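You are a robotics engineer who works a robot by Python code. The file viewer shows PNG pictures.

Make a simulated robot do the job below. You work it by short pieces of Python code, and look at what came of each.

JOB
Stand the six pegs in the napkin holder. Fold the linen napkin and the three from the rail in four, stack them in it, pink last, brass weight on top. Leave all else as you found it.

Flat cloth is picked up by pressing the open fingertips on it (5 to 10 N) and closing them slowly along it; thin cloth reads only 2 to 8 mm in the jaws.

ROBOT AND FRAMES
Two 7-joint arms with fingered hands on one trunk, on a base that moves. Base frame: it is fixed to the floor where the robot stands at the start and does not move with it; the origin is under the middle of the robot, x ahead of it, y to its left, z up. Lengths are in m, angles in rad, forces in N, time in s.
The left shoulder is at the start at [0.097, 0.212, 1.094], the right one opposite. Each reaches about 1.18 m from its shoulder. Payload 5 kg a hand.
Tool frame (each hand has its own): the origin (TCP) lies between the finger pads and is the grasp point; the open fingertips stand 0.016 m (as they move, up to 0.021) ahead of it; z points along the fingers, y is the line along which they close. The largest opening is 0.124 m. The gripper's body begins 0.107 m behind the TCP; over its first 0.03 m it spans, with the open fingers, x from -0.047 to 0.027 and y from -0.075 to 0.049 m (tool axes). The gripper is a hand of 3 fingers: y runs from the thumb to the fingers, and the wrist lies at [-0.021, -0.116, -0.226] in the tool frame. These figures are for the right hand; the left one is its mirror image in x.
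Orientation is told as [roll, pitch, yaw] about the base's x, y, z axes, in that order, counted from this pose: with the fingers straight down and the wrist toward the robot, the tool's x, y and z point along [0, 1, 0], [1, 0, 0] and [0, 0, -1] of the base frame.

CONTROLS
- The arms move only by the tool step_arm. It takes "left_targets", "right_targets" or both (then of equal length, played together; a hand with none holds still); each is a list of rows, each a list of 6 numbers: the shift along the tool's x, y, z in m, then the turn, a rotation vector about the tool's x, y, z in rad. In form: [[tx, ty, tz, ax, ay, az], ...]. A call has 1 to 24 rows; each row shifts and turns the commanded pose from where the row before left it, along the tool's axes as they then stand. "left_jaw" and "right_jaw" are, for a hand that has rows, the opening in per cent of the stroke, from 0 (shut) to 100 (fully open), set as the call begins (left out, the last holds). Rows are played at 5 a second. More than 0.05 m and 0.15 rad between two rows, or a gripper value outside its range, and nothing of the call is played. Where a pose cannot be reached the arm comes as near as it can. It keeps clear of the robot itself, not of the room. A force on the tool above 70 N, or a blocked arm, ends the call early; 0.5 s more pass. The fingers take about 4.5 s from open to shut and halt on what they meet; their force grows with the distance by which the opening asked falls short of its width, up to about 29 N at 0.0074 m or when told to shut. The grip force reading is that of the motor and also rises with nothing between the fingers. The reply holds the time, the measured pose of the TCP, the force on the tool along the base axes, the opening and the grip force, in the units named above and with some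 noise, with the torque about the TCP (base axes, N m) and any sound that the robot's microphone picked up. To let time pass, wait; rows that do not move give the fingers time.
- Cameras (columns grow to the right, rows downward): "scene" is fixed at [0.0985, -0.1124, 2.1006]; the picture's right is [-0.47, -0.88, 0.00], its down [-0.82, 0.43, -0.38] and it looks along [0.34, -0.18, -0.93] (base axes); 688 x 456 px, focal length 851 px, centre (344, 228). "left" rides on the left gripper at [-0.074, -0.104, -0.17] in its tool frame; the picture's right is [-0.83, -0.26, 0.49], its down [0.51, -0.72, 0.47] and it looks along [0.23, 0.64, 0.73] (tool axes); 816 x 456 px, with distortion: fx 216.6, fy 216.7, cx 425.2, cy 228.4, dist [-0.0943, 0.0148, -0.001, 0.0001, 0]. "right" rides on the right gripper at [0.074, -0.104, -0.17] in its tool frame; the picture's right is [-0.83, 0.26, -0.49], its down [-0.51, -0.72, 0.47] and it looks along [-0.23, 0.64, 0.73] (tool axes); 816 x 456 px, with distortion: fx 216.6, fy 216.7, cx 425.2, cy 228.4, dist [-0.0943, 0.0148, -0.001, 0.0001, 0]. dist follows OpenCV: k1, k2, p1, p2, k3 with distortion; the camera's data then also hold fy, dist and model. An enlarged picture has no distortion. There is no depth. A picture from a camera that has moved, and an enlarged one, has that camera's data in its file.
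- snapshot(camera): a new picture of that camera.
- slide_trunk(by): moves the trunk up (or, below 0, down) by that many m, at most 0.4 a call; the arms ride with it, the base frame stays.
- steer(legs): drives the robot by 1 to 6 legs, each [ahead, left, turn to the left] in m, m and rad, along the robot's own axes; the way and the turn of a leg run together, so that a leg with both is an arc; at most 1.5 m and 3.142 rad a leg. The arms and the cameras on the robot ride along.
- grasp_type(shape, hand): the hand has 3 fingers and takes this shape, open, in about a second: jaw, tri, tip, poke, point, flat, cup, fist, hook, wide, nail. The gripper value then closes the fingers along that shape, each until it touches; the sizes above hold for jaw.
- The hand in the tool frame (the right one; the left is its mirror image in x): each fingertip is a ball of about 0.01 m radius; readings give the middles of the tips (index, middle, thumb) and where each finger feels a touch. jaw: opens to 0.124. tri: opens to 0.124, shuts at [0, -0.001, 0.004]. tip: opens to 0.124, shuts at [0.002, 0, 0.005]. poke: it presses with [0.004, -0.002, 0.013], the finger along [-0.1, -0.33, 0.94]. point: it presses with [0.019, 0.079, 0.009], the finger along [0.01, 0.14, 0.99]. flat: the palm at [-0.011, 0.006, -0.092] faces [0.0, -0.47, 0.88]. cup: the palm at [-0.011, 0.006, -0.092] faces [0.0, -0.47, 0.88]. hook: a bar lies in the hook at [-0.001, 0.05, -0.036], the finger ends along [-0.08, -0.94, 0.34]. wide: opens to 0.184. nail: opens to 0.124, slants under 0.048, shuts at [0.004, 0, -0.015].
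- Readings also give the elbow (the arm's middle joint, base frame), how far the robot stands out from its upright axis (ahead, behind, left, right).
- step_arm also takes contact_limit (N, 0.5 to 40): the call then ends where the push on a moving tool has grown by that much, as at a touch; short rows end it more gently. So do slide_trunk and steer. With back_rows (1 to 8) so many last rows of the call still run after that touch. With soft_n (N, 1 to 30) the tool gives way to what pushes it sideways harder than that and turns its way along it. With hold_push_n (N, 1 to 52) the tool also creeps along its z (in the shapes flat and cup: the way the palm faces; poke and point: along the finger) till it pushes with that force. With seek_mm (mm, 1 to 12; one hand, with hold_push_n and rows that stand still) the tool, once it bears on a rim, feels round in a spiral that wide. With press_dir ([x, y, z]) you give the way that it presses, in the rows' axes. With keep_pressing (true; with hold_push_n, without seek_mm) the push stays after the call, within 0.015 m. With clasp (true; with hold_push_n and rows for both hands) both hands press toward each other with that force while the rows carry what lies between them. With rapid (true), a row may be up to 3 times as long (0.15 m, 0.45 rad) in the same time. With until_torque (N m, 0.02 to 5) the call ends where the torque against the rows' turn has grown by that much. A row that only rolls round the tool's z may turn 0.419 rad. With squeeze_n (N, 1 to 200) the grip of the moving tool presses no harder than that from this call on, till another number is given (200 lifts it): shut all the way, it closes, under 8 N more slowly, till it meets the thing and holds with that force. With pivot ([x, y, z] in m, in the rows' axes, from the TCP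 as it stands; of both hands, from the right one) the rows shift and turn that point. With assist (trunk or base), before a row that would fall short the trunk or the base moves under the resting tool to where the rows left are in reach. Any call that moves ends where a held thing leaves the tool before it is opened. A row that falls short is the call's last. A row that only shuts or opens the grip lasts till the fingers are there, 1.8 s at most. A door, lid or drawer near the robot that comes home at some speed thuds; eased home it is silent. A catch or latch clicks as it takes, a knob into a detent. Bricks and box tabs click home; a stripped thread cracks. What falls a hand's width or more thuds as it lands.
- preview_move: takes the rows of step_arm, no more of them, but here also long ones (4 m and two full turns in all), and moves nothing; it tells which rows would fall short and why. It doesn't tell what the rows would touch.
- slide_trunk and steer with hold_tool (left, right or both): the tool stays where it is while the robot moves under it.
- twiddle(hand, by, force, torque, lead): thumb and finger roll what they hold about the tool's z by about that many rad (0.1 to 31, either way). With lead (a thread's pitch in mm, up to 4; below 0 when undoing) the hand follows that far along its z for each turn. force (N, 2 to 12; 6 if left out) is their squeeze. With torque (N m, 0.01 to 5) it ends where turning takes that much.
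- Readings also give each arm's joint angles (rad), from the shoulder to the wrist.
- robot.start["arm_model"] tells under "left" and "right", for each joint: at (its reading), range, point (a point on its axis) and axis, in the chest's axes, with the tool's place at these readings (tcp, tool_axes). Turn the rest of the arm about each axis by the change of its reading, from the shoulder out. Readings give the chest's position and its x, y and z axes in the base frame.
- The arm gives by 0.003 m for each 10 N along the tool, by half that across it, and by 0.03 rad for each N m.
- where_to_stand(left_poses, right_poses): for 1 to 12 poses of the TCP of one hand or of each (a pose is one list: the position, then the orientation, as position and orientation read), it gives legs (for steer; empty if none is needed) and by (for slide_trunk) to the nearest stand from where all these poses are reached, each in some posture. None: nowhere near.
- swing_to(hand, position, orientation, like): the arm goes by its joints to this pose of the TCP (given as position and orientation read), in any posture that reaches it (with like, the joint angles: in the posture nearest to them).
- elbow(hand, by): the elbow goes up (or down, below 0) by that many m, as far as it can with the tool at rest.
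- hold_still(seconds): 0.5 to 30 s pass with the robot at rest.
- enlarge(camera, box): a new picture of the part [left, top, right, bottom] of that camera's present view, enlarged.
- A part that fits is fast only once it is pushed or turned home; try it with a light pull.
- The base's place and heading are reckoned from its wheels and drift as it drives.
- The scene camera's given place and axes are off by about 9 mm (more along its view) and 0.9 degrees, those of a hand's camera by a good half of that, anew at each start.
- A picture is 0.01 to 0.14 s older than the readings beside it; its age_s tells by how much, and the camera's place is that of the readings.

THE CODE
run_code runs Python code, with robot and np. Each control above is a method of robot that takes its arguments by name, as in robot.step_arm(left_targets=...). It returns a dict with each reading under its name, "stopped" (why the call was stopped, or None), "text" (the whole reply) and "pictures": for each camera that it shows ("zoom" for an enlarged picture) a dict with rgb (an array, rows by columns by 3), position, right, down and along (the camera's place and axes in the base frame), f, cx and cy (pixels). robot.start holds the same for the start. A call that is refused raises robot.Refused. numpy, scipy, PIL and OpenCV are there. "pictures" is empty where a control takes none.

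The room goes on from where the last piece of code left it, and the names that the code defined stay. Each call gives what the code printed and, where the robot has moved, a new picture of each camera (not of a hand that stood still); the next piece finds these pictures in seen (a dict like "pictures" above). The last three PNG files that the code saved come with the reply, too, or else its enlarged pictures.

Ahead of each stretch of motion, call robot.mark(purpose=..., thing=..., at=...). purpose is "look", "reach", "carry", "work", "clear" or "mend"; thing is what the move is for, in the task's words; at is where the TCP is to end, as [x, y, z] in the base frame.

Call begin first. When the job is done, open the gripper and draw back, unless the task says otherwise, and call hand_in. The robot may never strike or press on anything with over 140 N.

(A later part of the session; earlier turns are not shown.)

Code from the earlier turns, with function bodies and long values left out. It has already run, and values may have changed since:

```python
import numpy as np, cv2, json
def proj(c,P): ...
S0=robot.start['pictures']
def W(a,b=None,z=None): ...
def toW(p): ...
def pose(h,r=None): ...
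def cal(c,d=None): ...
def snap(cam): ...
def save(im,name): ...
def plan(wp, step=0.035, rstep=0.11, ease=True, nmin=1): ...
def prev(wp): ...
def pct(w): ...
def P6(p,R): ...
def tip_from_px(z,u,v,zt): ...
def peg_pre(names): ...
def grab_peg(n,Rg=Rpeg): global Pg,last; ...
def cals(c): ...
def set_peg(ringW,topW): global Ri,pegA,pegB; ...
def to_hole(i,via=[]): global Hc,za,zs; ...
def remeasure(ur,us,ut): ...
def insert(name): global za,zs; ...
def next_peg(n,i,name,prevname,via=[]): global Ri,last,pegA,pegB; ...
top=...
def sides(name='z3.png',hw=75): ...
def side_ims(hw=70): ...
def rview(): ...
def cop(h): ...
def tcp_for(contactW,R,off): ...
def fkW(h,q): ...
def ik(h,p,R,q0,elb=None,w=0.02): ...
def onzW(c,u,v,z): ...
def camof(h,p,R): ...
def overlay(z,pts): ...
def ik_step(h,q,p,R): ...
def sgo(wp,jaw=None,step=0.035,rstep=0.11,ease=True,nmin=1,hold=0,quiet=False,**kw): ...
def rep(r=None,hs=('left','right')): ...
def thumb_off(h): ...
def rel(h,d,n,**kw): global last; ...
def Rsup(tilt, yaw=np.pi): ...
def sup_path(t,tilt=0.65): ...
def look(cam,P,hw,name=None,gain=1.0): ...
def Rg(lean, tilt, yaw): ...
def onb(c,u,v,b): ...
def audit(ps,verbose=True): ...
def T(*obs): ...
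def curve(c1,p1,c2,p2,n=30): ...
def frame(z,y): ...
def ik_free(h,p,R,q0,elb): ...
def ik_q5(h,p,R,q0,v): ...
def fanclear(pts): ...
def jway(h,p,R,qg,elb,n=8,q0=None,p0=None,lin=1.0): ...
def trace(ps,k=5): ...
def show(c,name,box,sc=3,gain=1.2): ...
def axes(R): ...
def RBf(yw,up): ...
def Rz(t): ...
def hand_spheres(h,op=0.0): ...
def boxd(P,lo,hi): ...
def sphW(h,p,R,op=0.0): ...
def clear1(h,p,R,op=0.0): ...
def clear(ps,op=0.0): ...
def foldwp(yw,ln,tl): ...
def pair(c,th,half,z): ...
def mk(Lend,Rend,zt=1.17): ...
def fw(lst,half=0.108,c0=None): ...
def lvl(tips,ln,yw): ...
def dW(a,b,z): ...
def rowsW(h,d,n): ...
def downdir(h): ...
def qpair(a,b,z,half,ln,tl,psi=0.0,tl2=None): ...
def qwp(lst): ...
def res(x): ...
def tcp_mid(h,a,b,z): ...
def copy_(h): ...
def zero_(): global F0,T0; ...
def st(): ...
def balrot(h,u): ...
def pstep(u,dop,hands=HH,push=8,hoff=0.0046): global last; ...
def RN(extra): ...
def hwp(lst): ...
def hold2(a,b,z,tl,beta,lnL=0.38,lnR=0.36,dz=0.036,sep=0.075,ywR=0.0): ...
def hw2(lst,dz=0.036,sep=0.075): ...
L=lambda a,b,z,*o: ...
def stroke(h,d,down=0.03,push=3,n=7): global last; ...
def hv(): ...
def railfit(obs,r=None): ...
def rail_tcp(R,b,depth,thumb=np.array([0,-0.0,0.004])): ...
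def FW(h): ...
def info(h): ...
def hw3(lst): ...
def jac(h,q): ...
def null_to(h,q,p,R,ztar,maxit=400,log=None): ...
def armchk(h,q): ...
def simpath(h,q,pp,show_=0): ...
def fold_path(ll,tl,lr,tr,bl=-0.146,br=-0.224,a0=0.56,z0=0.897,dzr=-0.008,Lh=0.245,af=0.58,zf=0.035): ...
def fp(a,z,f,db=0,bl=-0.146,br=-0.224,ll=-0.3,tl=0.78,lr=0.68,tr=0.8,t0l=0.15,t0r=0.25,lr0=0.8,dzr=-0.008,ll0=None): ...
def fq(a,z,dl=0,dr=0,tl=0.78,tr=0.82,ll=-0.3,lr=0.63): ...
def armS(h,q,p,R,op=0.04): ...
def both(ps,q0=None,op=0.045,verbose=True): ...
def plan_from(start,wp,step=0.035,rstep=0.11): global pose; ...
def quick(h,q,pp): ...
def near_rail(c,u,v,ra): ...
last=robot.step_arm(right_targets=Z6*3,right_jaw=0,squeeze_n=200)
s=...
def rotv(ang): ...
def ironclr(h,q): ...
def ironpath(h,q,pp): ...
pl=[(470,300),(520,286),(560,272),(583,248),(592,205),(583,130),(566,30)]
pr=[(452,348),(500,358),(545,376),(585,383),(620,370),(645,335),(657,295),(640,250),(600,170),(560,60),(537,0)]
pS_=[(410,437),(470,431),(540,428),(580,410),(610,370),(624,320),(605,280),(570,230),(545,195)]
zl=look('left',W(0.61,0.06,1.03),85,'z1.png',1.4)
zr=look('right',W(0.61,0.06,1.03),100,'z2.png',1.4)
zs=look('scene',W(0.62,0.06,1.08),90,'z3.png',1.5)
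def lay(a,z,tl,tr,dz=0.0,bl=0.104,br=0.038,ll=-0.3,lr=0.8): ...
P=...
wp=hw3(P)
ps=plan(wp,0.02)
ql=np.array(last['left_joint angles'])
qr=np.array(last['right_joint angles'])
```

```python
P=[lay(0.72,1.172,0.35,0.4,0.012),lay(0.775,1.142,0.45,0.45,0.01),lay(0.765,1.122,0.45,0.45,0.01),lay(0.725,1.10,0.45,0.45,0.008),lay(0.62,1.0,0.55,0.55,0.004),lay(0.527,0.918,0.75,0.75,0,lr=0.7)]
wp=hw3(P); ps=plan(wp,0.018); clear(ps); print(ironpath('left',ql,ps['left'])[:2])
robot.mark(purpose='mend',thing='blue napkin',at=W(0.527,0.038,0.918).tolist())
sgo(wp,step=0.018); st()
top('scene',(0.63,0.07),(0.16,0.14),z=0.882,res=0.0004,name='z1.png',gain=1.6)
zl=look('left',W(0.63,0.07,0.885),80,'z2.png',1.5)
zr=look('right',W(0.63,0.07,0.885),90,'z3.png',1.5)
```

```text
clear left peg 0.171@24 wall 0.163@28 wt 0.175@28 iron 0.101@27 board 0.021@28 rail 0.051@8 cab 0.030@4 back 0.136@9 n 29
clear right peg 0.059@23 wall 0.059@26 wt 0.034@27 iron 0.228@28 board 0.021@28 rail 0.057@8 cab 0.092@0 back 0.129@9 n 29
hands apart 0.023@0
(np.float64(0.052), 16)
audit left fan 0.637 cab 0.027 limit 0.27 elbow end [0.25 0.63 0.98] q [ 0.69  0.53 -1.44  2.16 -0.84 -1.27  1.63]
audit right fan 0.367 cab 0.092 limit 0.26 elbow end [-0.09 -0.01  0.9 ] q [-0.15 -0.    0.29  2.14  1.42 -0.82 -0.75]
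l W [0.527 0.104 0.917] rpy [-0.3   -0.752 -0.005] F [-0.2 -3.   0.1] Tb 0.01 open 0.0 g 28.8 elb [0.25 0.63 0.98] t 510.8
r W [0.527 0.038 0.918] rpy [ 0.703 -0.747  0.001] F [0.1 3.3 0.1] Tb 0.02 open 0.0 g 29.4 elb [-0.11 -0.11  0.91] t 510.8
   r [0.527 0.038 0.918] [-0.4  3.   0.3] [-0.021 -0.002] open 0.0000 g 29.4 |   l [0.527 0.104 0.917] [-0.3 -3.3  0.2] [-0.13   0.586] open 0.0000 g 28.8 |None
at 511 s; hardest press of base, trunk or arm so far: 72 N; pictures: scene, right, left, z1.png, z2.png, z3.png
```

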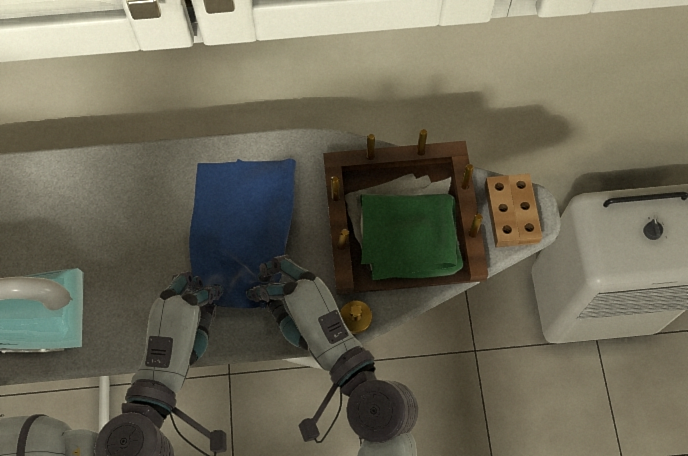

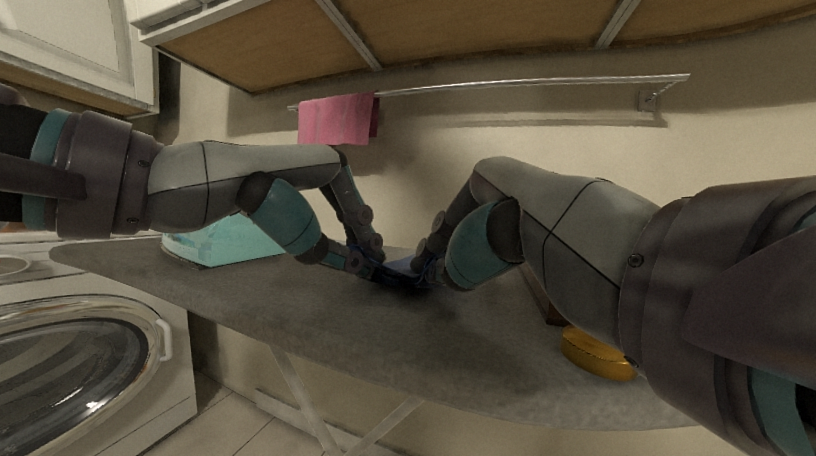

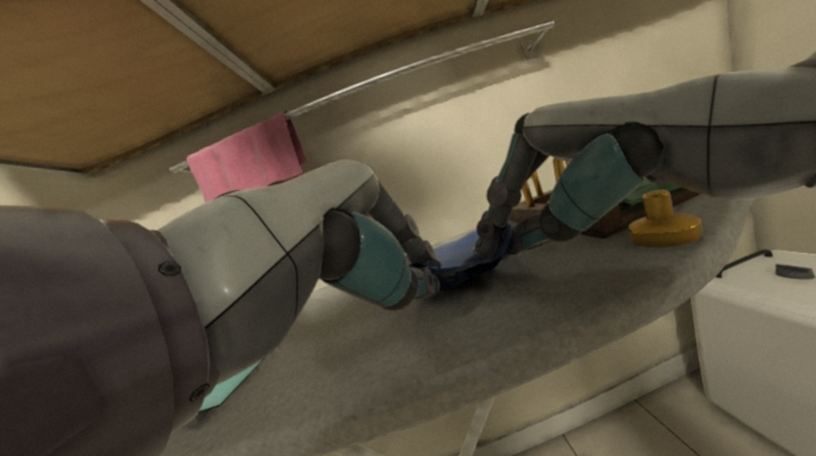

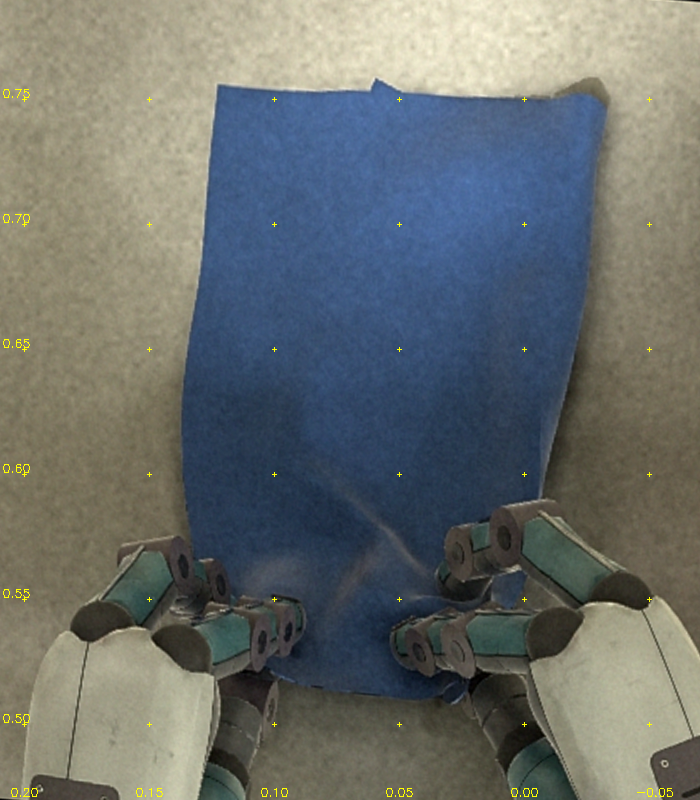

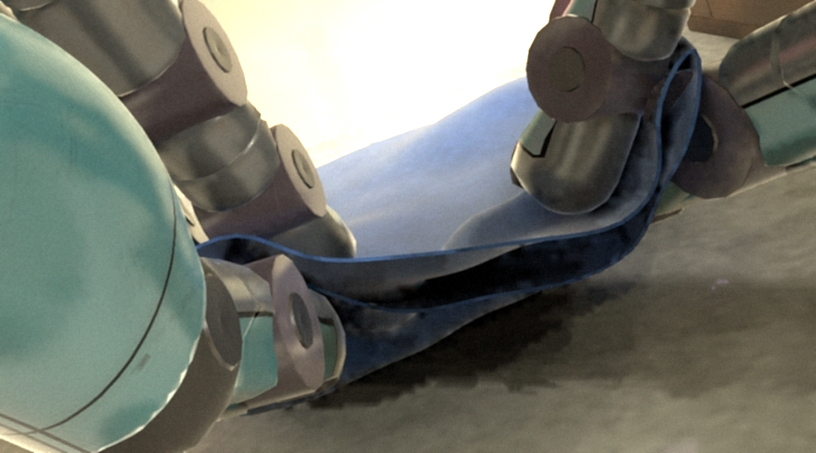

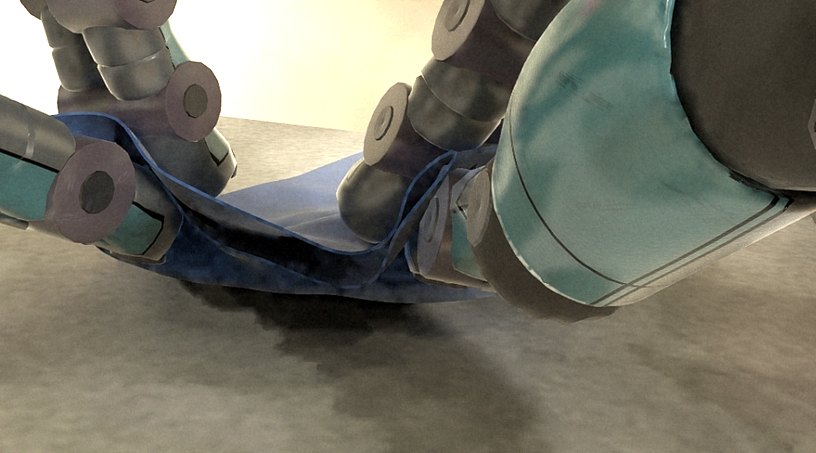

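```python
Rl=Rg(-0.3,0.75,0); thl=np.array([0,-0.0335,0.003]); Rs=Rg(-0.35,0.45,0)
pS=W(0.728,0.040,0.915)-Rs@thl
w1={'left':[(W(0.525,0.108,0.92),Rl)]}
w2={'left':[(W(0.497,0.125,0.925),Rl),(W(0.50,0.145,0.975),Rg(-0.3,0.7,0)),(W(0.62,0.12,0.99),Rg(-0.33,0.55,0)),(pS+[0,0,0.015],Rs),(pS,Rs)]}
ps=plan_from({'left':w1['left'][-1]},w2,0.025); clear(ps,0.045); q=both(ps); print(ironpath('left',np.array(last['left_joint angles']),ps['left'])[:2])
ps3=plan_from({'left':(pS,Rs)},{'left':[(pS+dW(0,0,-0.025),Rs),(pS+dW(0.006,-0.058,-0.025),Rs)]},0.02); clear(ps3,0.045); both(ps3,q)
sgo(w1,jaw={'left':pct(0.045)},nmin=8,hold=1)
sgo(w2,step=0.025); st()
top('scene',(0.63,0.07),(0.16,0.14),z=0.882,res=0.0004,name='z1.png',gain=1.6)
zr=look('right',W(0.54,0.09,0.895),80,'z2.png',1.7)
```

```text
clear left peg 0.123@16 wall 0.108@16 wt 0.188@0 iron 0.088@8 board 0.010@0 rail 0.181@15 cab 0.251@8 back 0.137@15 n 17
  left fan 0.712 board 0.058 cab 0.258 lim 0.16 |q6| 1.04 dq -0.09 elb [0.38 0.54 1.04] q [ 1.01  0.33 -1.24  1.72 -0.14 -1.04  1.49]
  arms apart 0.035@0 of 17
(np.float64(-0.029), 16)
clear left peg 0.062@5 wall 0.049@5 wt 0.147@5 iron 0.107@1 board 0.003@2 rail 0.198@0 cab 0.287@0 back 0.131@5 n 6
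  left fan 0.697 board 0.042 cab 0.282 lim 0.61 |q6| 1.00 dq -0.03 elb [0.39 0.49 1.03] q [ 1.    0.21 -1.26  1.58 -0.2  -1.02  1.52]
  arms apart 0.022@5 of 6
audit left fan 0.639 cab 0.379 limit 0.34 elbow end [0.25 0.63 0.98] q [ 0.69  0.54 -1.44  2.17 -0.84 -1.28  1.63]
l W [0.526 0.108 0.92 ] rpy [-0.299 -0.75   0.002] F [-0.1  0.3 -0.2] Tb -0.07 open 0.0456 g 0.1 elb [0.25 0.63 0.98] t 513.6
audit left fan 0.644 cab 0.258 limit 0.16 elbow end [0.38 0.54 1.04] q [ 1.01  0.33 -1.24  1.72 -0.14 -1.04  1.49]
STOPPED: stopped in row 17 (left hand): the arm was blocked; the commanded pose is now the measured one
l W [0.739 0.048 0.955] rpy [-0.351 -0.457 -0.002] F [ 0.4 -0.  -1.4] Tb -0.05 open 0.0456 g 0.1 elb [0.38 0.56 1.04] t 517.4
  | the left forearm leant on something, up to 131 N
Traceback (most recent call last):
  File "code211", line 8, in <module>
    sgo(w2,step=0.025); st()
    ~~~^^^^^^^^^^^^^^^
  File "code52", line 30, in sgo
    if 'leant' in r['text']: raise RuntimeError('leant')
                             ^^^^^^^^^^^^^^^^^^^^^^^^^^^
RuntimeError: leant
at 517 s; hardest press of base, trunk or arm so far: 72 N; pictures: scene, left
```

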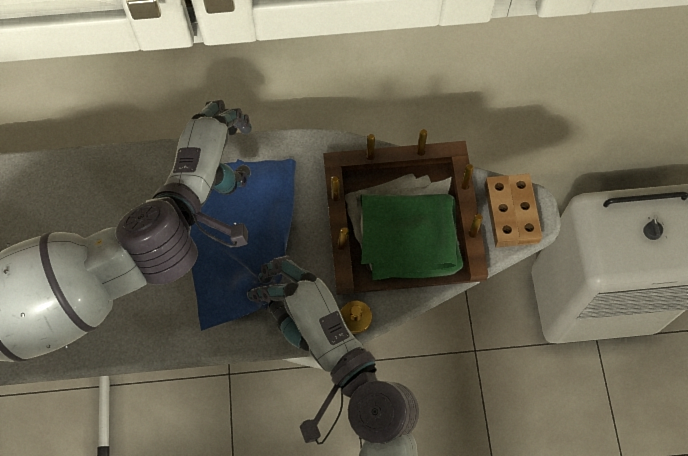

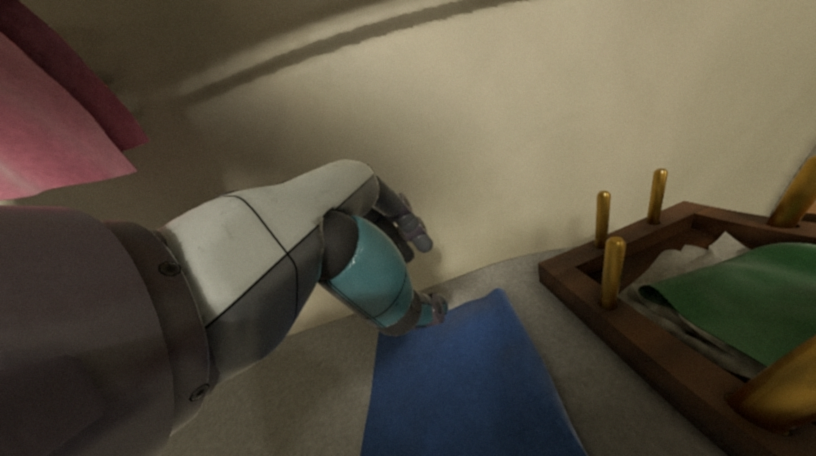

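```python
print([l for l in last['text'].split('\n') if ':' not in l or 'leant' in l or 'stopped' in l])
audit_old=audit
IRON_MIN=0.02
def audit(ps,verbose=True):
    ok=audit_old(ps,verbose)
    for h,pp in ps.items():
        q=np.array(last[h+'_joint angles']); s0=ironclr(h,q); b0=armchk(h,q)[1]; m=b=9
        for p,R in pp:
            q=ik_step(h,q,p,R); m=min(m,ironclr(h,q)); b=min(b,armchk(h,q)[1])
        if verbose: print('audit',h,'iron %.3f (now %.3f) board %.3f'%(m,s0,b))
        ok&=(m>=min(IRON_MIN,s0)) and (b>=min(0.015,b0))
    return ok
ql=np.array(last['left_joint angles']); print('iron now',ironclr('left',ql),toW(fkW('left',ql)[2])[[3,5]].round(3))
p0,R0l=pose('left')
for d in [(-0.02,0,0.03),(-0.03,0,0.06),(-0.04,0.0,0.08)]:
    pp=plan({'left':[(p0+dW(*d),R0l)]},0.01)['left']; q=ql; o=[]
    for p,R in pp: q=ik_step('left',q,p,R); o.append(round(float(ironclr('left',q)),3))
    lg=[]; q2=null_to('left',q,*pp[-1],1.25,log=lg)
    print(d,o,'then elbow up',[round(float(ironclr('left',x)),3) for x in lg[::4]],toW(fkW('left',q2)[2])[3].round(2))
lg=[]; q2=null_to('left',ql,p0,R0l,1.25,log=lg); print('elbow only',[round(float(ironclr('left',x)),3) for x in lg[::3]])
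zr=look('right',W(0.52,0.38,0.98),130,'z1.png',1.5)
```

```text
['the left forearm leant on something, up to 131 N', 'stopped in row 17 (left hand): the arm was blocked; the commanded pose is now the measured one']
iron now -0.01271534205113295 [[0.382 0.555 1.044]
 [0.545 0.145 1.087]]
(-0.02, 0, 0.03) [-0.01, -0.006, -0.001, 0.004, 0.006] then elbow up [0.008, 0.013, 0.02, 0.029, 0.038, 0.049, 0.057, 0.065, 0.074] [0.49 0.57 1.25]
(-0.03, 0, 0.06) [-0.01, -0.005, -0.0, 0.005, 0.01, 0.016, 0.021, 0.023] then elbow up [0.025, 0.031, 0.04, 0.049, 0.059, 0.07, 0.082, 0.09, 0.099] [0.49 0.57 1.26]
(-0.04, 0.0, 0.08) [-0.01, -0.005, 0.0, 0.006, 0.011, 0.017, 0.022, 0.027, 0.03, 0.032] then elbow up [0.033, 0.04, 0.05, 0.062, 0.073, 0.085, 0.097, 0.107] [0.48 0.58 1.25]
elbow only [-0.012, -0.009, -0.004, 0.001, 0.008, 0.015, 0.022, 0.028, 0.034, 0.04, 0.046, 0.052, 0.058]
at 518 s; hardest press of base, trunk or arm so far: 72 N; pictures: z1.png
```

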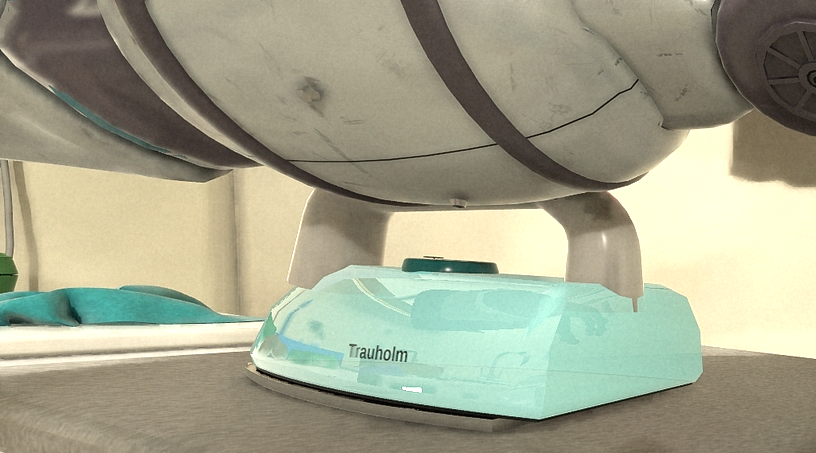

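```python
robot.mark(purpose='mend',thing='blue napkin',at=(p0+dW(-0.02,0,0.045)).tolist())
sgo({'left':[(p0+dW(-0.02,0,0.045),R0l)]},step=0.01)
last=robot.elbow(hand='left',by=0.19); print([l for l in last['text'].split('\n') if ':' not in l or 'leant' in l or 'stopped' in l])
ql=np.array(last['left_joint angles']); print('iron now',ironclr('left',ql),toW(fkW('left',ql)[2])[[3,5]].round(3),ql.round(2)); st()
zr=look('right',W(0.52,0.38,0.98),130,'z1.png',1.5)
c0_=robot.start['pictures']['scene']; s=snap('scene')
save(np.hstack([cv2.resize(x['rgb'][230:400,0:140],None,fx=3,fy=3,interpolation=cv2.INTER_CUBIC) for x in (c0_,s)]),'z2.png')
top('scene',(0.63,0.07),(0.16,0.14),z=0.882,res=0.0004,name='z3.png',gain=1.6)
```

```text
audit left fan 0.680 cab 0.216 limit 0.62 elbow end [0.39 0.56 1.06] q [ 1.04  0.37 -1.22  1.89 -0.08 -1.18  1.45]
audit left iron -0.010 (now -0.013) board 0.065
l W [0.721 0.049 0.999] rpy [-0.349 -0.458 -0.001] F [-0.1  0.2 -0.1] Tb -0.05 open 0.0456 g 0.2 elb [0.39 0.56 1.05] t 519.3
  | the left forearm leant on something, up to 17 N
Traceback (most recent call last):
  File "code213", line 2, in <module>
    sgo({'left':[(p0+dW(-0.02,0,0.045),R0l)]},step=0.01)
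    ~~~^^^^^^^^^^^^^^^^^^^^^^^^^^^^^^^^^^^^^^^^^^^^^^^^^
  File "code52", line 30, in sgo
    if 'leant' in r['text']: raise RuntimeError('leant')
                             ^^^^^^^^^^^^^^^^^^^^^^^^^^^
RuntimeError: leant
at 519 s; hardest press of base, trunk or arm so far: 72 N; pictures: scene, left
```

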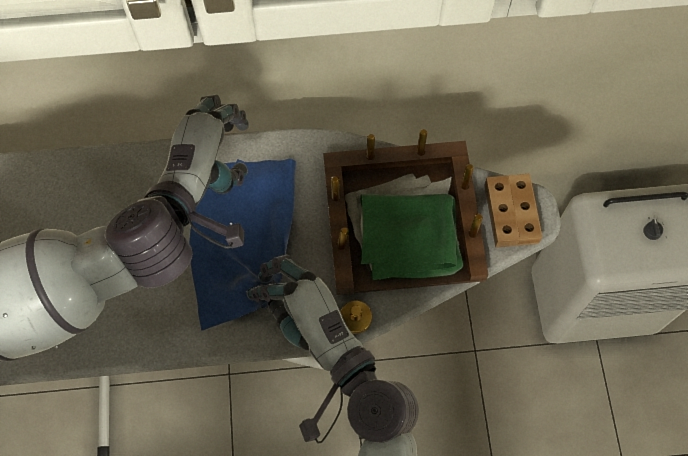

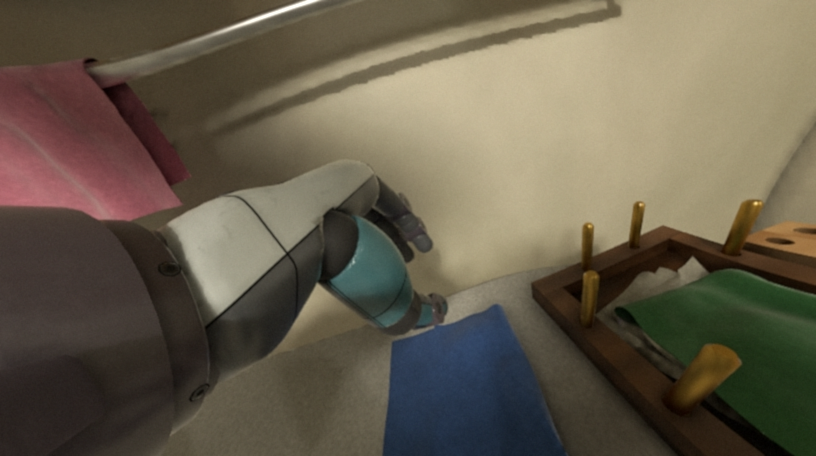

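```python
ql=np.array(last['left_joint angles']); print('iron now',ironclr('left',ql),toW(fkW('left',ql)[2])[[3,5]].round(3),ql.round(2))
zr=look('right',W(0.52,0.38,0.98),130,'z1.png',1.5)
lg=[]; q2=null_to('left',ql,*pose('left'),1.27,log=lg); print([round(float(ironclr('left',x)),3) for x in lg[::3]],toW(fkW('left',q2)[2])[3].round(2),q2.round(2))
Rs=Rg(-0.35,0.45,0)
for ez in (1.2,1.24,1.28):
    q2=null_to('left',ql,*pose('left'),ez)
    pp=plan({'left':[(pS,Rs),(pS+dW(0,0,-0.028),Rs),(pS+dW(0.006,-0.058,-0.028),Rs)]},0.02)
    print(ez,ironpath('left',q2,pp['left'])[:2]); both(pp,{'left':q2,'right':np.array(last['right_joint angles'])})
```

```text
iron now 0.012585633291446574 [[0.391 0.561 1.055]
 [0.526 0.146 1.132]] [ 1.04  0.37 -1.22  1.9  -0.08 -1.18  1.45]
[0.014, 0.018, 0.024, 0.03, 0.037, 0.045, 0.053, 0.062, 0.069, 0.075, 0.081, 0.088, 0.094] [0.5  0.56 1.27] [ 1.63  0.37 -1.89  1.89  0.07 -1.19  2.09]
1.2 (np.float64(0.001), 8)
  left fan 0.697 board 0.075 cab 0.147 lim 0.63 |q6| 1.05 dq -0.04 elb [0.47 0.5  1.15] q [ 1.36  0.23 -1.72  1.58 -0.07 -1.07  1.95]
  arms apart 0.020@9 of 10
1.24 (np.float64(0.012), 5)
  left fan 0.697 board 0.075 cab 0.109 lim 0.62 |q6| 1.06 dq -0.04 elb [0.49 0.49 1.19] q [ 1.44  0.22 -1.83  1.58 -0.04 -1.07  2.05]
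  arms apart 0.020@9 of 10
1.28 (np.float64(0.026), 5)
  left fan 0.697 board 0.075 cab 0.066 lim 0.59 |q6| 1.06 dq -0.04 elb [0.5  0.48 1.22] q [ 1.53  0.19 -1.95  1.58  0.   -1.07  2.17]
  arms apart 0.020@9 of 10
at 519 s; hardest press of base, trunk or arm so far: 72 N; pictures: z1.png
```

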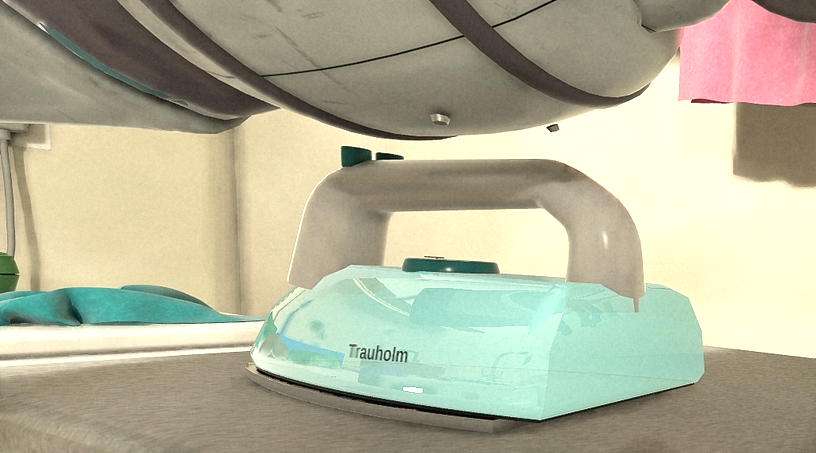

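```python
def ironclr(h,q):
    pts=toW(fkW(h,q)[2])
    Cc=np.array([pts[3]+(pts[5]-pts[3])*t for t in np.linspace(0,1,9)]+[pts[1]+(pts[3]-pts[1])*t for t in (0.6,0.8)]); r=np.array([.085,.08,.085,.09,.09,.085,.07,.055,.058,.075,.075])
    return min((boxd(Cc,[0.47,0.287,0.87],[0.61,0.55,0.95])-r).min(),(boxd(Cc,[0.51,0.30,0.87],[0.57,0.52,1.015])-r).min())
print('now',ironclr('left',ql))
qr=np.array(last['right_joint angles'])
for ez in (1.27,1.31):
  q2=null_to('left',ql,*pose('left'),ez)
  for ln,tl in [(-0.2,0.25),(-0.1,0.25),(-0.1,0.18)]:
    Rs=Rg(ln,tl,0); pS=W(0.728,0.040,0.915)-Rs@thl
    pp=plan({'left':[(pS,Rs),(pS+dW(0,0,-0.028),Rs),(pS+dW(0.006,-0.058,-0.028),Rs)]},0.02)
    print(ez,ln,tl,ironpath('left',q2,pp['left'])[:2]); both(pp,{'left':q2,'right':qr}); clear(pp,0.045)
```

```text
now 0.003369108033583035
1.27 -0.2 0.25 (np.float64(0.056), 6)
  left fan 0.687 board 0.117 cab 0.068 lim 0.53 |q6| 1.09 dq -0.07 elb [0.51 0.45 1.25] q [ 1.58  0.13 -1.91  1.5   0.37 -1.09  1.94]
  arms apart 0.052@9 of 10
clear left peg 0.067@9 wall 0.049@9 wt 0.171@9 iron 0.140@0 board -0.000@6 rail 0.164@1 cab 0.222@0 back 0.123@9 n 10
1.27 -0.1 0.25 (np.float64(0.07), 6)
  left fan 0.668 board 0.122 cab 0.060 lim 0.48 |q6| 1.17 dq -0.08 elb [0.52 0.43 1.25] q [ 1.6   0.08 -1.92  1.47  0.42 -1.17  1.87]
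  arms apart 0.051@9 of 10
clear left peg 0.058@9 wall 0.049@9 wt 0.165@9 iron 0.143@0 board -0.000@6 rail 0.163@2 cab 0.221@1 back 0.123@9 n 10
1.27 -0.1 0.18 (np.float64(0.078), 6)
  left fan 0.676 board 0.131 cab 0.053 lim 0.48 |q6| 1.13 dq -0.10 elb [0.52 0.43 1.26] q [ 1.61  0.08 -1.92  1.45  0.52 -1.14  1.83]
  arms apart 0.067@9 of 10
clear left peg 0.061@9 wall 0.049@9 wt 0.178@9 iron 0.143@0 board -0.000@6 rail 0.159@2 cab 0.215@2 back 0.119@9 n 10
1.31 -0.2 0.25 (np.float64(0.07), 6)
  left fan 0.687 board 0.117 cab 0.035 lim 0.50 |q6| 1.05 dq -0.07 elb [0.52 0.44 1.28] q [ 1.66  0.1  -2.01  1.5   0.41 -1.06  2.03]
  arms apart 0.052@9 of 10
clear left peg 0.067@9 wall 0.049@9 wt 0.171@9 iron 0.140@0 board -0.000@6 rail 0.164@1 cab 0.222@0 back 0.123@9 n 10
1.31 -0.1 0.25 (np.float64(0.085), 6)
  left fan 0.668 board 0.122 cab 0.028 lim 0.45 |q6| 1.13 dq -0.09 elb [0.52 0.41 1.29] q [ 1.67  0.05 -2.02  1.47  0.48 -1.13  1.96]
  arms apart 0.051@9 of 10
clear left peg 0.058@9 wall 0.049@9 wt 0.165@9 iron 0.143@0 board -0.000@6 rail 0.163@2 cab 0.221@1 back 0.123@9 n 10
1.31 -0.1 0.18 (np.float64(0.092), 6)
  left fan 0.676 board 0.131 cab 0.022 lim 0.45 |q6| 1.09 dq -0.11 elb [0.52 0.41 1.29] q [ 1.69  0.05 -2.02  1.45  0.58 -1.09  1.91]
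  arms apart 0.067@9 of 10
clear left peg 0.061@9 wall 0.049@9 wt 0.178@9 iron 0.143@0 board -0.000@6 rail 0.159@2 cab 0.215@2 back 0.119@9 n 10
at 519 s; hardest press of base, trunk or arm so far: 72 N; pictures: none, as the robot has not moved
```

```python
last=robot.elbow(hand='left',by=0.215); print([l for l in last['text'].split('\n') if ':' not in l or 'leant' in l or 'stopped' in l])
ql=np.array(last['left_joint angles']); print('iron now',ironclr('left',ql),toW(fkW('left',ql)[2])[[3,5]].round(3),ql.round(2)); st()
c0_=robot.start['pictures']['scene']; s=snap('scene')
save(np.hstack([cv2.resize(x['rgb'][230:400,0:140],None,fx=3,fy=3,interpolation=cv2.INTER_CUBIC) for x in (c0_,s)]),'z2.png')
top('scene',(0.63,0.07),(0.16,0.14),z=0.882,res=0.0004,name='z3.png',gain=1.6)
zr=look('right',W(0.52,0.38,0.98),130,'z1.png',1.5)
print('iron heel corners',onzW(zr,542,419,0.885),onzW(zr,701,380,0.885))
```

```text
[]
iron now 0.08114812610436291 [[0.493 0.567 1.266]
 [0.525 0.146 1.13 ]] [ 1.61  0.38 -1.87  1.89  0.06 -1.19  2.07]
   r [0.526 0.038 0.916] [-0.7 -0.1  0.4] [-0.046 -0.058] open 0.0000 g 28.3 |   l [0.72  0.049 0.998] [-0.3 -0.   0. ] [inf inf] open 0.0456 g 0.0 |None
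iron heel corners [0.522 0.298 0.885] [0.64  0.32  0.885]
at 521 s; hardest press of base, trunk or arm so far: 72 N; pictures: scene, z2.png, z3.png, z1.png
```

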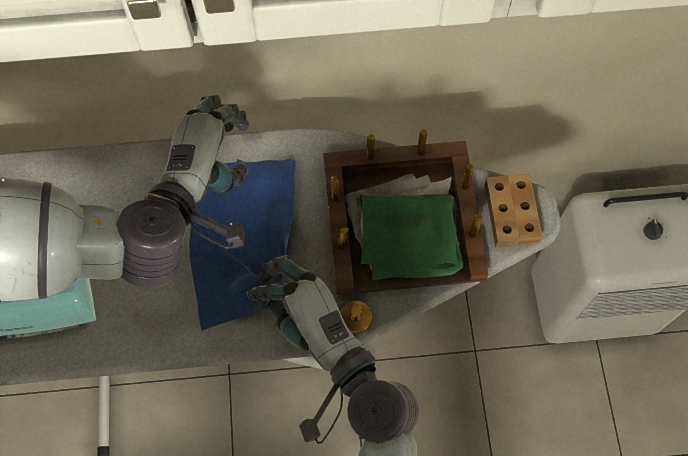

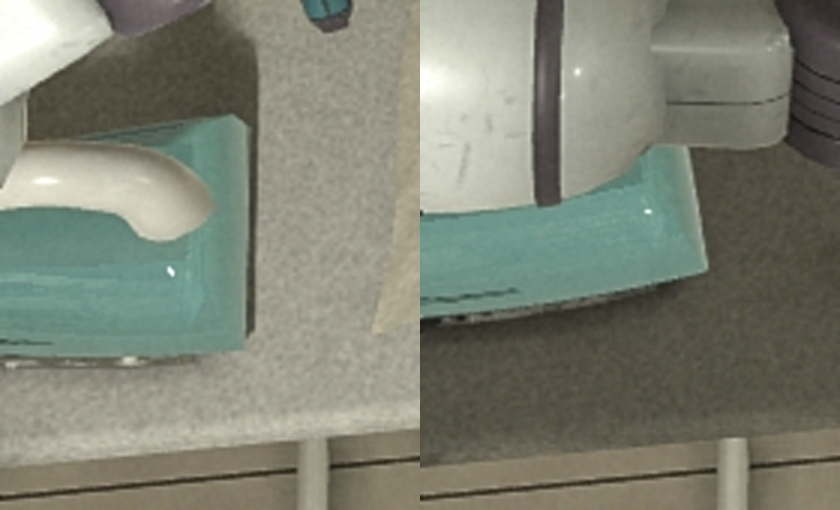

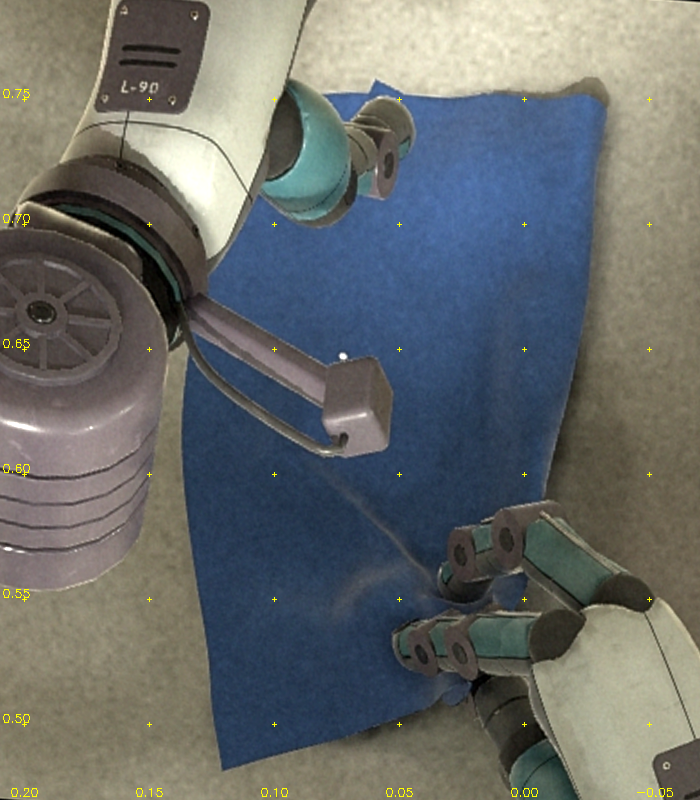

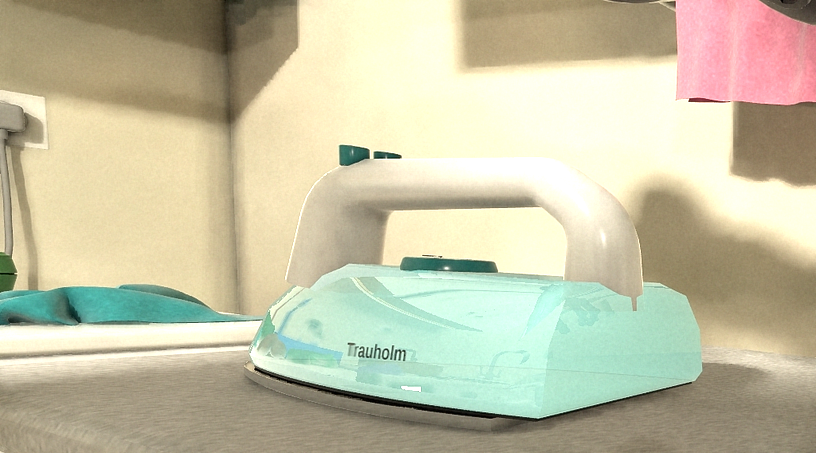

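```python
sc=S0['scene']
print('start: heel front',onzW(sc,81.5,346,0.888),'heel back',onzW(sc,83,272,0.888),'side',onzW(sc,0,348,0.888))
print('now:   heel front',onzW(sc,95.7,319.7,0.888),'side',onzW(sc,0,335.5,0.888),'heel edge',onzW(sc,89.5,279,0.888))
for nm,c in [('start left',robot.start['pictures']['left']),('start right',robot.start['pictures']['right'])]:
    print(nm,proj(cal(c) if 'cam' in c else c,W(np.array([[0.54,0.40,0.93]]))))
ironNow_r=zr
save(np.clip(cv2.resize(robot.start['pictures']['left']['rgb'],None,fx=1.4,fy=1.4)*1.2,0,255).astype(np.uint8),'z1.png')
save(np.clip(cv2.resize(robot.start['pictures']['right']['rgb'],None,fx=1.4,fy=1.4)*1.2,0,255).astype(np.uint8),'z2.png')
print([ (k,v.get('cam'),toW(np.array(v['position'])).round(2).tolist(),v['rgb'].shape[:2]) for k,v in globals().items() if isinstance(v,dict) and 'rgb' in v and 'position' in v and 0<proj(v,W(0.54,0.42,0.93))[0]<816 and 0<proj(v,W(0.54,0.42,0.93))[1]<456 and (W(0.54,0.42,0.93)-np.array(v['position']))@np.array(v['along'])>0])
```

```text
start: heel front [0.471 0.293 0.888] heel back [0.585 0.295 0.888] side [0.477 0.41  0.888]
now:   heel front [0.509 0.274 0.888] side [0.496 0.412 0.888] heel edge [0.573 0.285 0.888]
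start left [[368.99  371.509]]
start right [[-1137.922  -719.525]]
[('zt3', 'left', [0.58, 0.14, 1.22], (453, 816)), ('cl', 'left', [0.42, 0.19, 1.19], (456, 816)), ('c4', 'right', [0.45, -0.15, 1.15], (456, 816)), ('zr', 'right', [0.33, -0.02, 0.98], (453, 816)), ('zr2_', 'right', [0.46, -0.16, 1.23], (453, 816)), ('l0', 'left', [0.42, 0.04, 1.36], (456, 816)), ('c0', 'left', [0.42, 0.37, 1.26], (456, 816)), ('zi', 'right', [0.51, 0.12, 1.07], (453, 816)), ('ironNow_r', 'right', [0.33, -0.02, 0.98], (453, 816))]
at 521 s; hardest press of base, trunk or arm so far: 72 N; pictures: z1.png, z2.png
```

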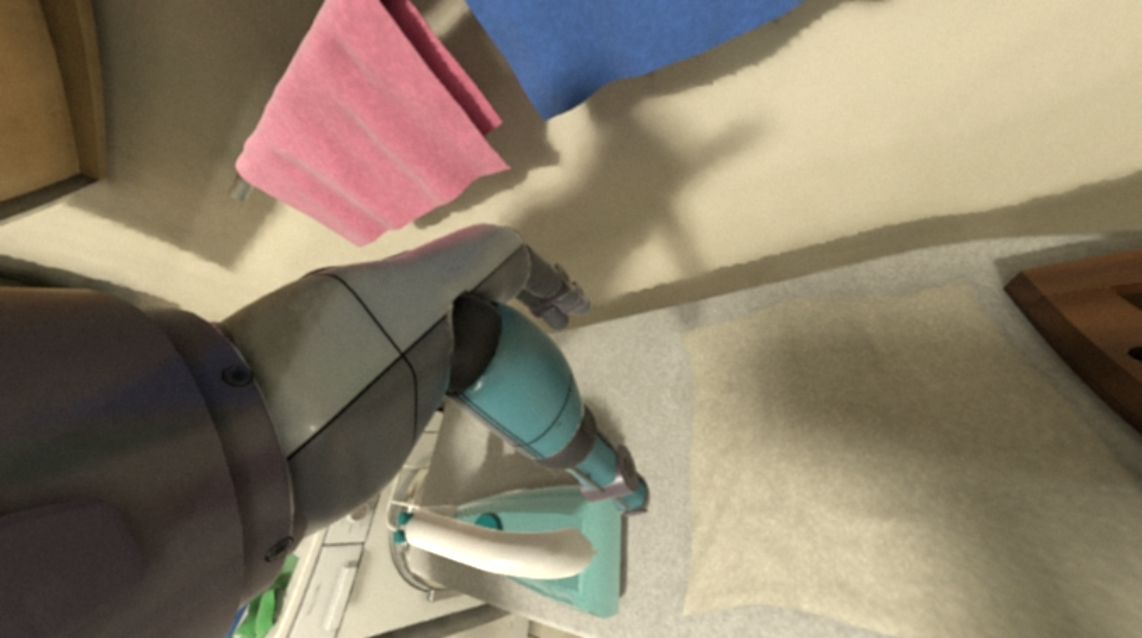

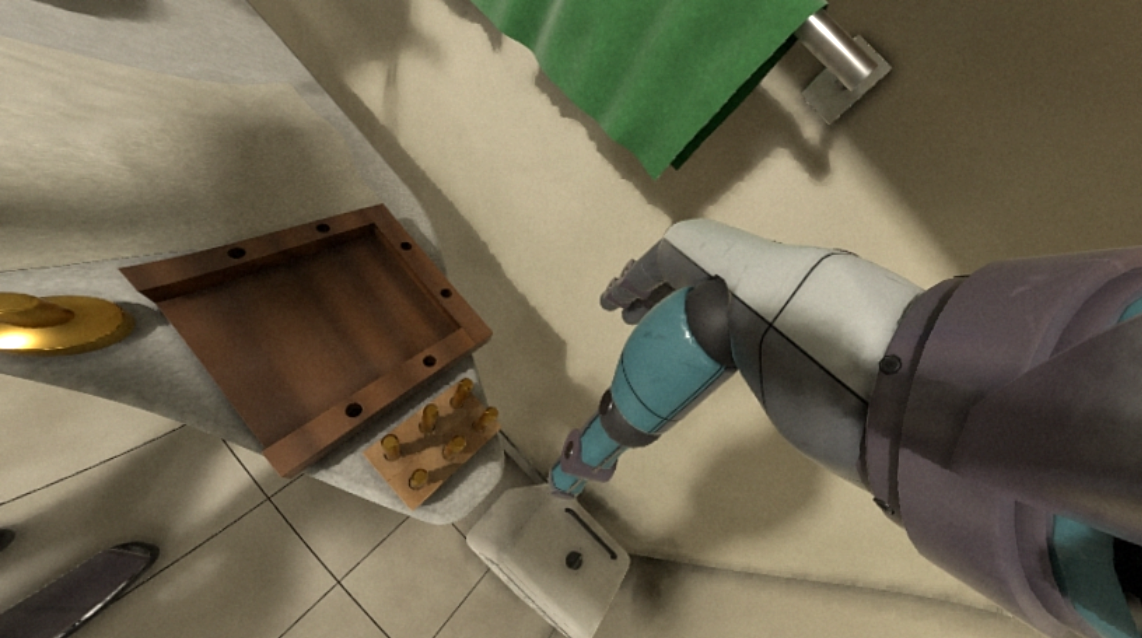

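```python
IRB=([0.47,0.272,0.87],[0.63,0.55,0.95]); IRH=([0.51,0.285,0.87],[0.595,0.52,1.02])
def ironclr(h,q):
    pts=toW(fkW(h,q)[2])
    Cc=np.array([pts[3]+(pts[5]-pts[3])*t for t in np.linspace(0,1,9)]+[pts[1]+(pts[3]-pts[1])*t for t in (0.6,0.8)]); r=np.array([.085,.08,.085,.09,.09,.085,.07,.055,.058,.075,.075])
    return min((boxd(Cc,*IRB)-r).min(),(boxd(Cc,*IRH)-r).min())
clear1_old=clear1
def clear1(h,p,R,op=0.0):
    d=clear1_old(h,p,R,op); P,r=sphW(h,p,R,op)
    d['iron']=min((boxd(P,*IRB)-r).min(),(boxd(P,*IRH)-r).min()); return d
def gate(ps,op=0.0,lim=None):
    L_={'peg':0.004,'wall':0.004,'wt':0.008,'iron':0.02,'board':0.004,'rail':0.01,'cab':0.012,'back':0.03}; L_.update(lim or {})
    for h in ps:
        o=op[h] if isinstance(op,dict) else op
        D=[clear1(h,p,R,o) for p,R in ps[h]]
        print('clear',h,' '.join('%s %.3f'%(k,min(d[k] for d in D)) for k in D[0]))
        for k in D[0]:
            if min(d[k] for d in D)<L_[k]: raise RuntimeError('clearance %s %s'%(h,k))
    q={h:np.array(last[h+'_joint angles']) for h in ('left','right')}; m=9
    for i in range(len(next(iter(ps.values())))):
        S={}
        for h in q:
            if h in ps: p,R=ps[h][i]; q[h]=ik_step(h,q[h],p,R)
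            else: p,R=pose(h)
            S[h]=armS(h,q[h],p,R,(op.get(h,last[h+'_opening']) if isinstance(op,dict) else (op if h in ps else last[h+'_opening'])))
        (A,ra),(B,rb)=S['left'],S['right']; m=min(m,(np.linalg.norm(A[:,None]-B[None],axis=2)-ra[:,None]-rb[None]).min())
    print('arms apart %.3f'%m)
    if m<L_.get('arms',0.01): raise RuntimeError('arms')
    if not audit(ps): raise RuntimeError('audit')
def mv(wp,op=0.0,lim=None,step=0.035,rstep=0.11,**kw):
    gate(plan(wp,min(step,0.015),min(rstep,0.06)),op,lim)
    import io,contextlib
    buf=io.StringIO()
    try:
        with contextlib.redirect_stdout(buf): r=sgo(wp,step=step,rstep=rstep,**kw)
    finally: print('\n'.join(l for l in buf.getvalue().split('\n') if l and not l.startswith('audit')))
    if r['stopped'] and not kw.get('contact_limit'): raise RuntimeError('stopped: '+r['stopped'])
    return r
Rs=Rg(-0.15,0.22,0); pS=W(0.728,0.040,0.912)-Rs@thl
gate(plan({'left':[(pS,Rs),(pS+dW(0,0,-0.024),Rs),(pS+dW(0.006,-0.058,-0.024),Rs)]},0.015),0.045,{'board':-0.002})
robot.mark(purpose='mend',thing='blue napkin',at=(pS+dW(0.006,-0.058,0)).tolist())
mv({'left':[(pS,Rs)]},0.045,step=0.02,rstep=0.07)
stroke('left',(0.006,-0.056,0),down=0.028,push=2,n=12); st()
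top('scene',(0.63,0.05),(0.16,0.14),z=0.882,res=0.0004,name='z1.png',gain=1.6)
top('left',(0.63,0.05),(0.16,0.14),z=0.882,res=0.0004,name='z2.png',gain=1.6)
```

```text
clear left peg 0.064 wall 0.049 wt 0.174 iron 0.122 board 0.001 rail 0.163 cab 0.222 back 0.121
arms apart 0.067
audit left fan 0.647 cab 0.069 limit 0.51 elbow end [0.51 0.44 1.25] q [ 1.58  0.11 -1.89  1.48  0.43 -1.12  1.87]
audit left iron 0.054 (now 0.076) board 0.124
clear left peg 0.114 wall 0.108 wt 0.205 iron 0.122 board 0.025 rail 0.163 cab 0.222 back 0.127
arms apart 0.090
audit left fan 0.680 cab 0.068 limit 0.64 elbow end [0.51 0.5  1.27] q [ 1.62  0.23 -1.9   1.62  0.43 -1.13  1.87]
audit left iron 0.071 (now 0.076) board 0.148
l W [0.761 0.039 0.924] rpy [-0.153 -0.22   0.002] F [0.  0.2 0. ] Tb -0.03 open 0.0456 g 0.0 elb [0.51 0.5  1.27] t 523.1
stopped in row 10 (left hand): the force on the tool changed by as much as was asked; the commanded pose now lies on the row's line, as far along as the tool got [0.761 0.04  0.9  ] [-0.3, 0.1, 0.0]
None [ 0.766 -0.016  0.901] [-0.4, 1.0, 0.6]
   r [0.527 0.037 0.917] [-0.2  0.   0.1] [0.189 0.168] open 0.0000 g 28.9 |   l [ 0.766 -0.016  0.93 ] [-0.7 -0.1  0.3] [-0.1    0.269] open 0.0439 g 0.0 |None
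at 530 s; hardest press of base, trunk or arm so far: 72 N; pictures: scene, left, z1.png, z2.png
```

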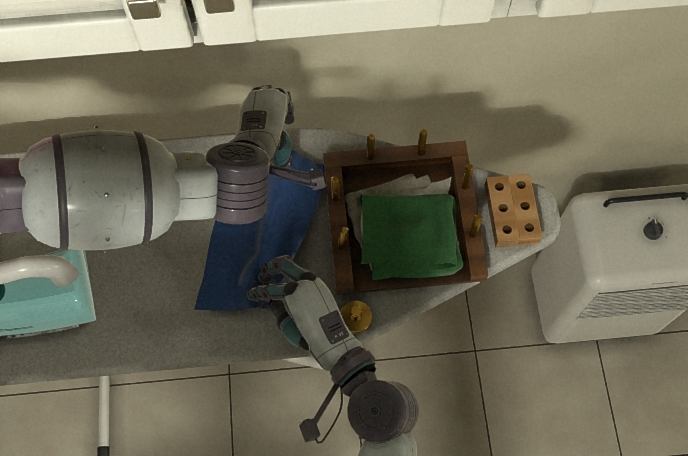

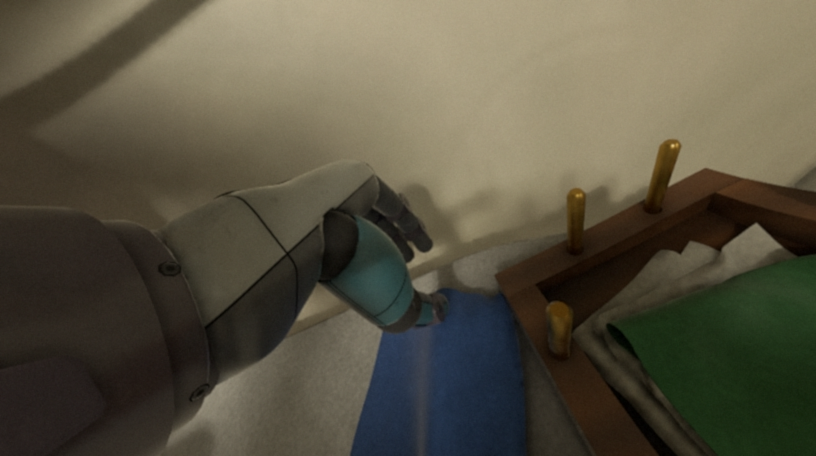

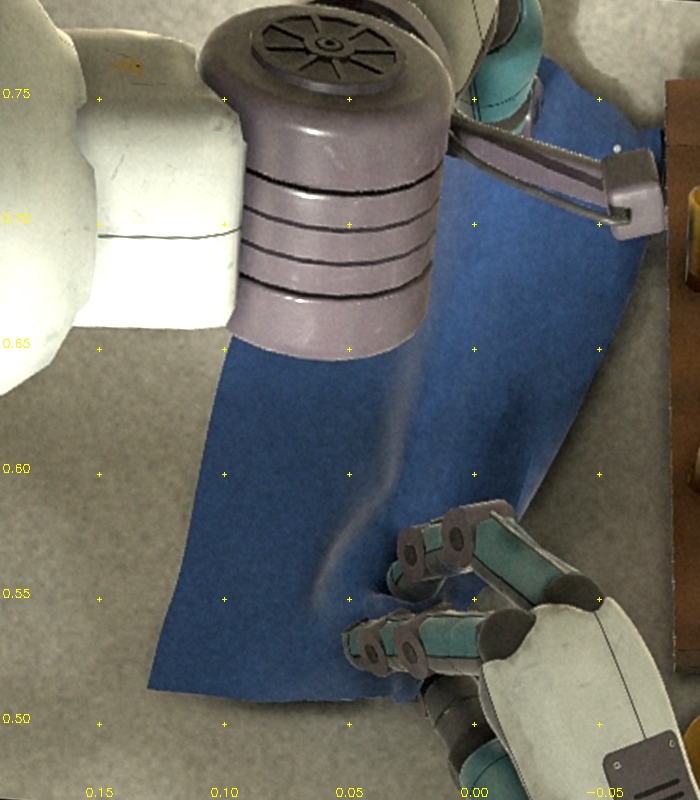

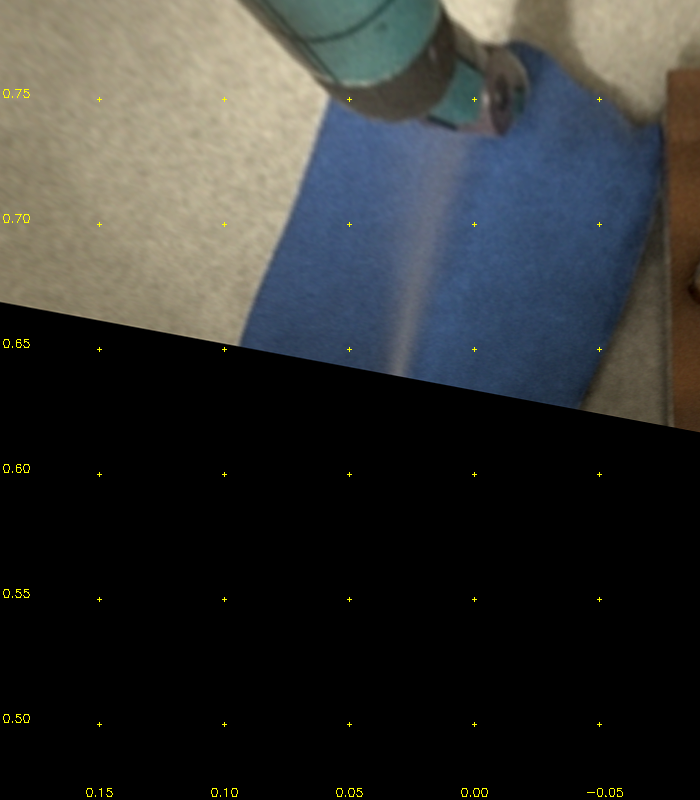

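```python
zr=look('right',W(0.52,0.095,0.89),60,'z1.png',1.9)
zs=look('scene',W(0.53,0.09,0.89),50,'z2.png',1.9)
print(toW(np.array(zr['position'])))
```

```text
[ 0.33  -0.017  0.976]
at 530 s; hardest press of base, trunk or arm so far: 72 N; pictures: z1.png, z2.png
```

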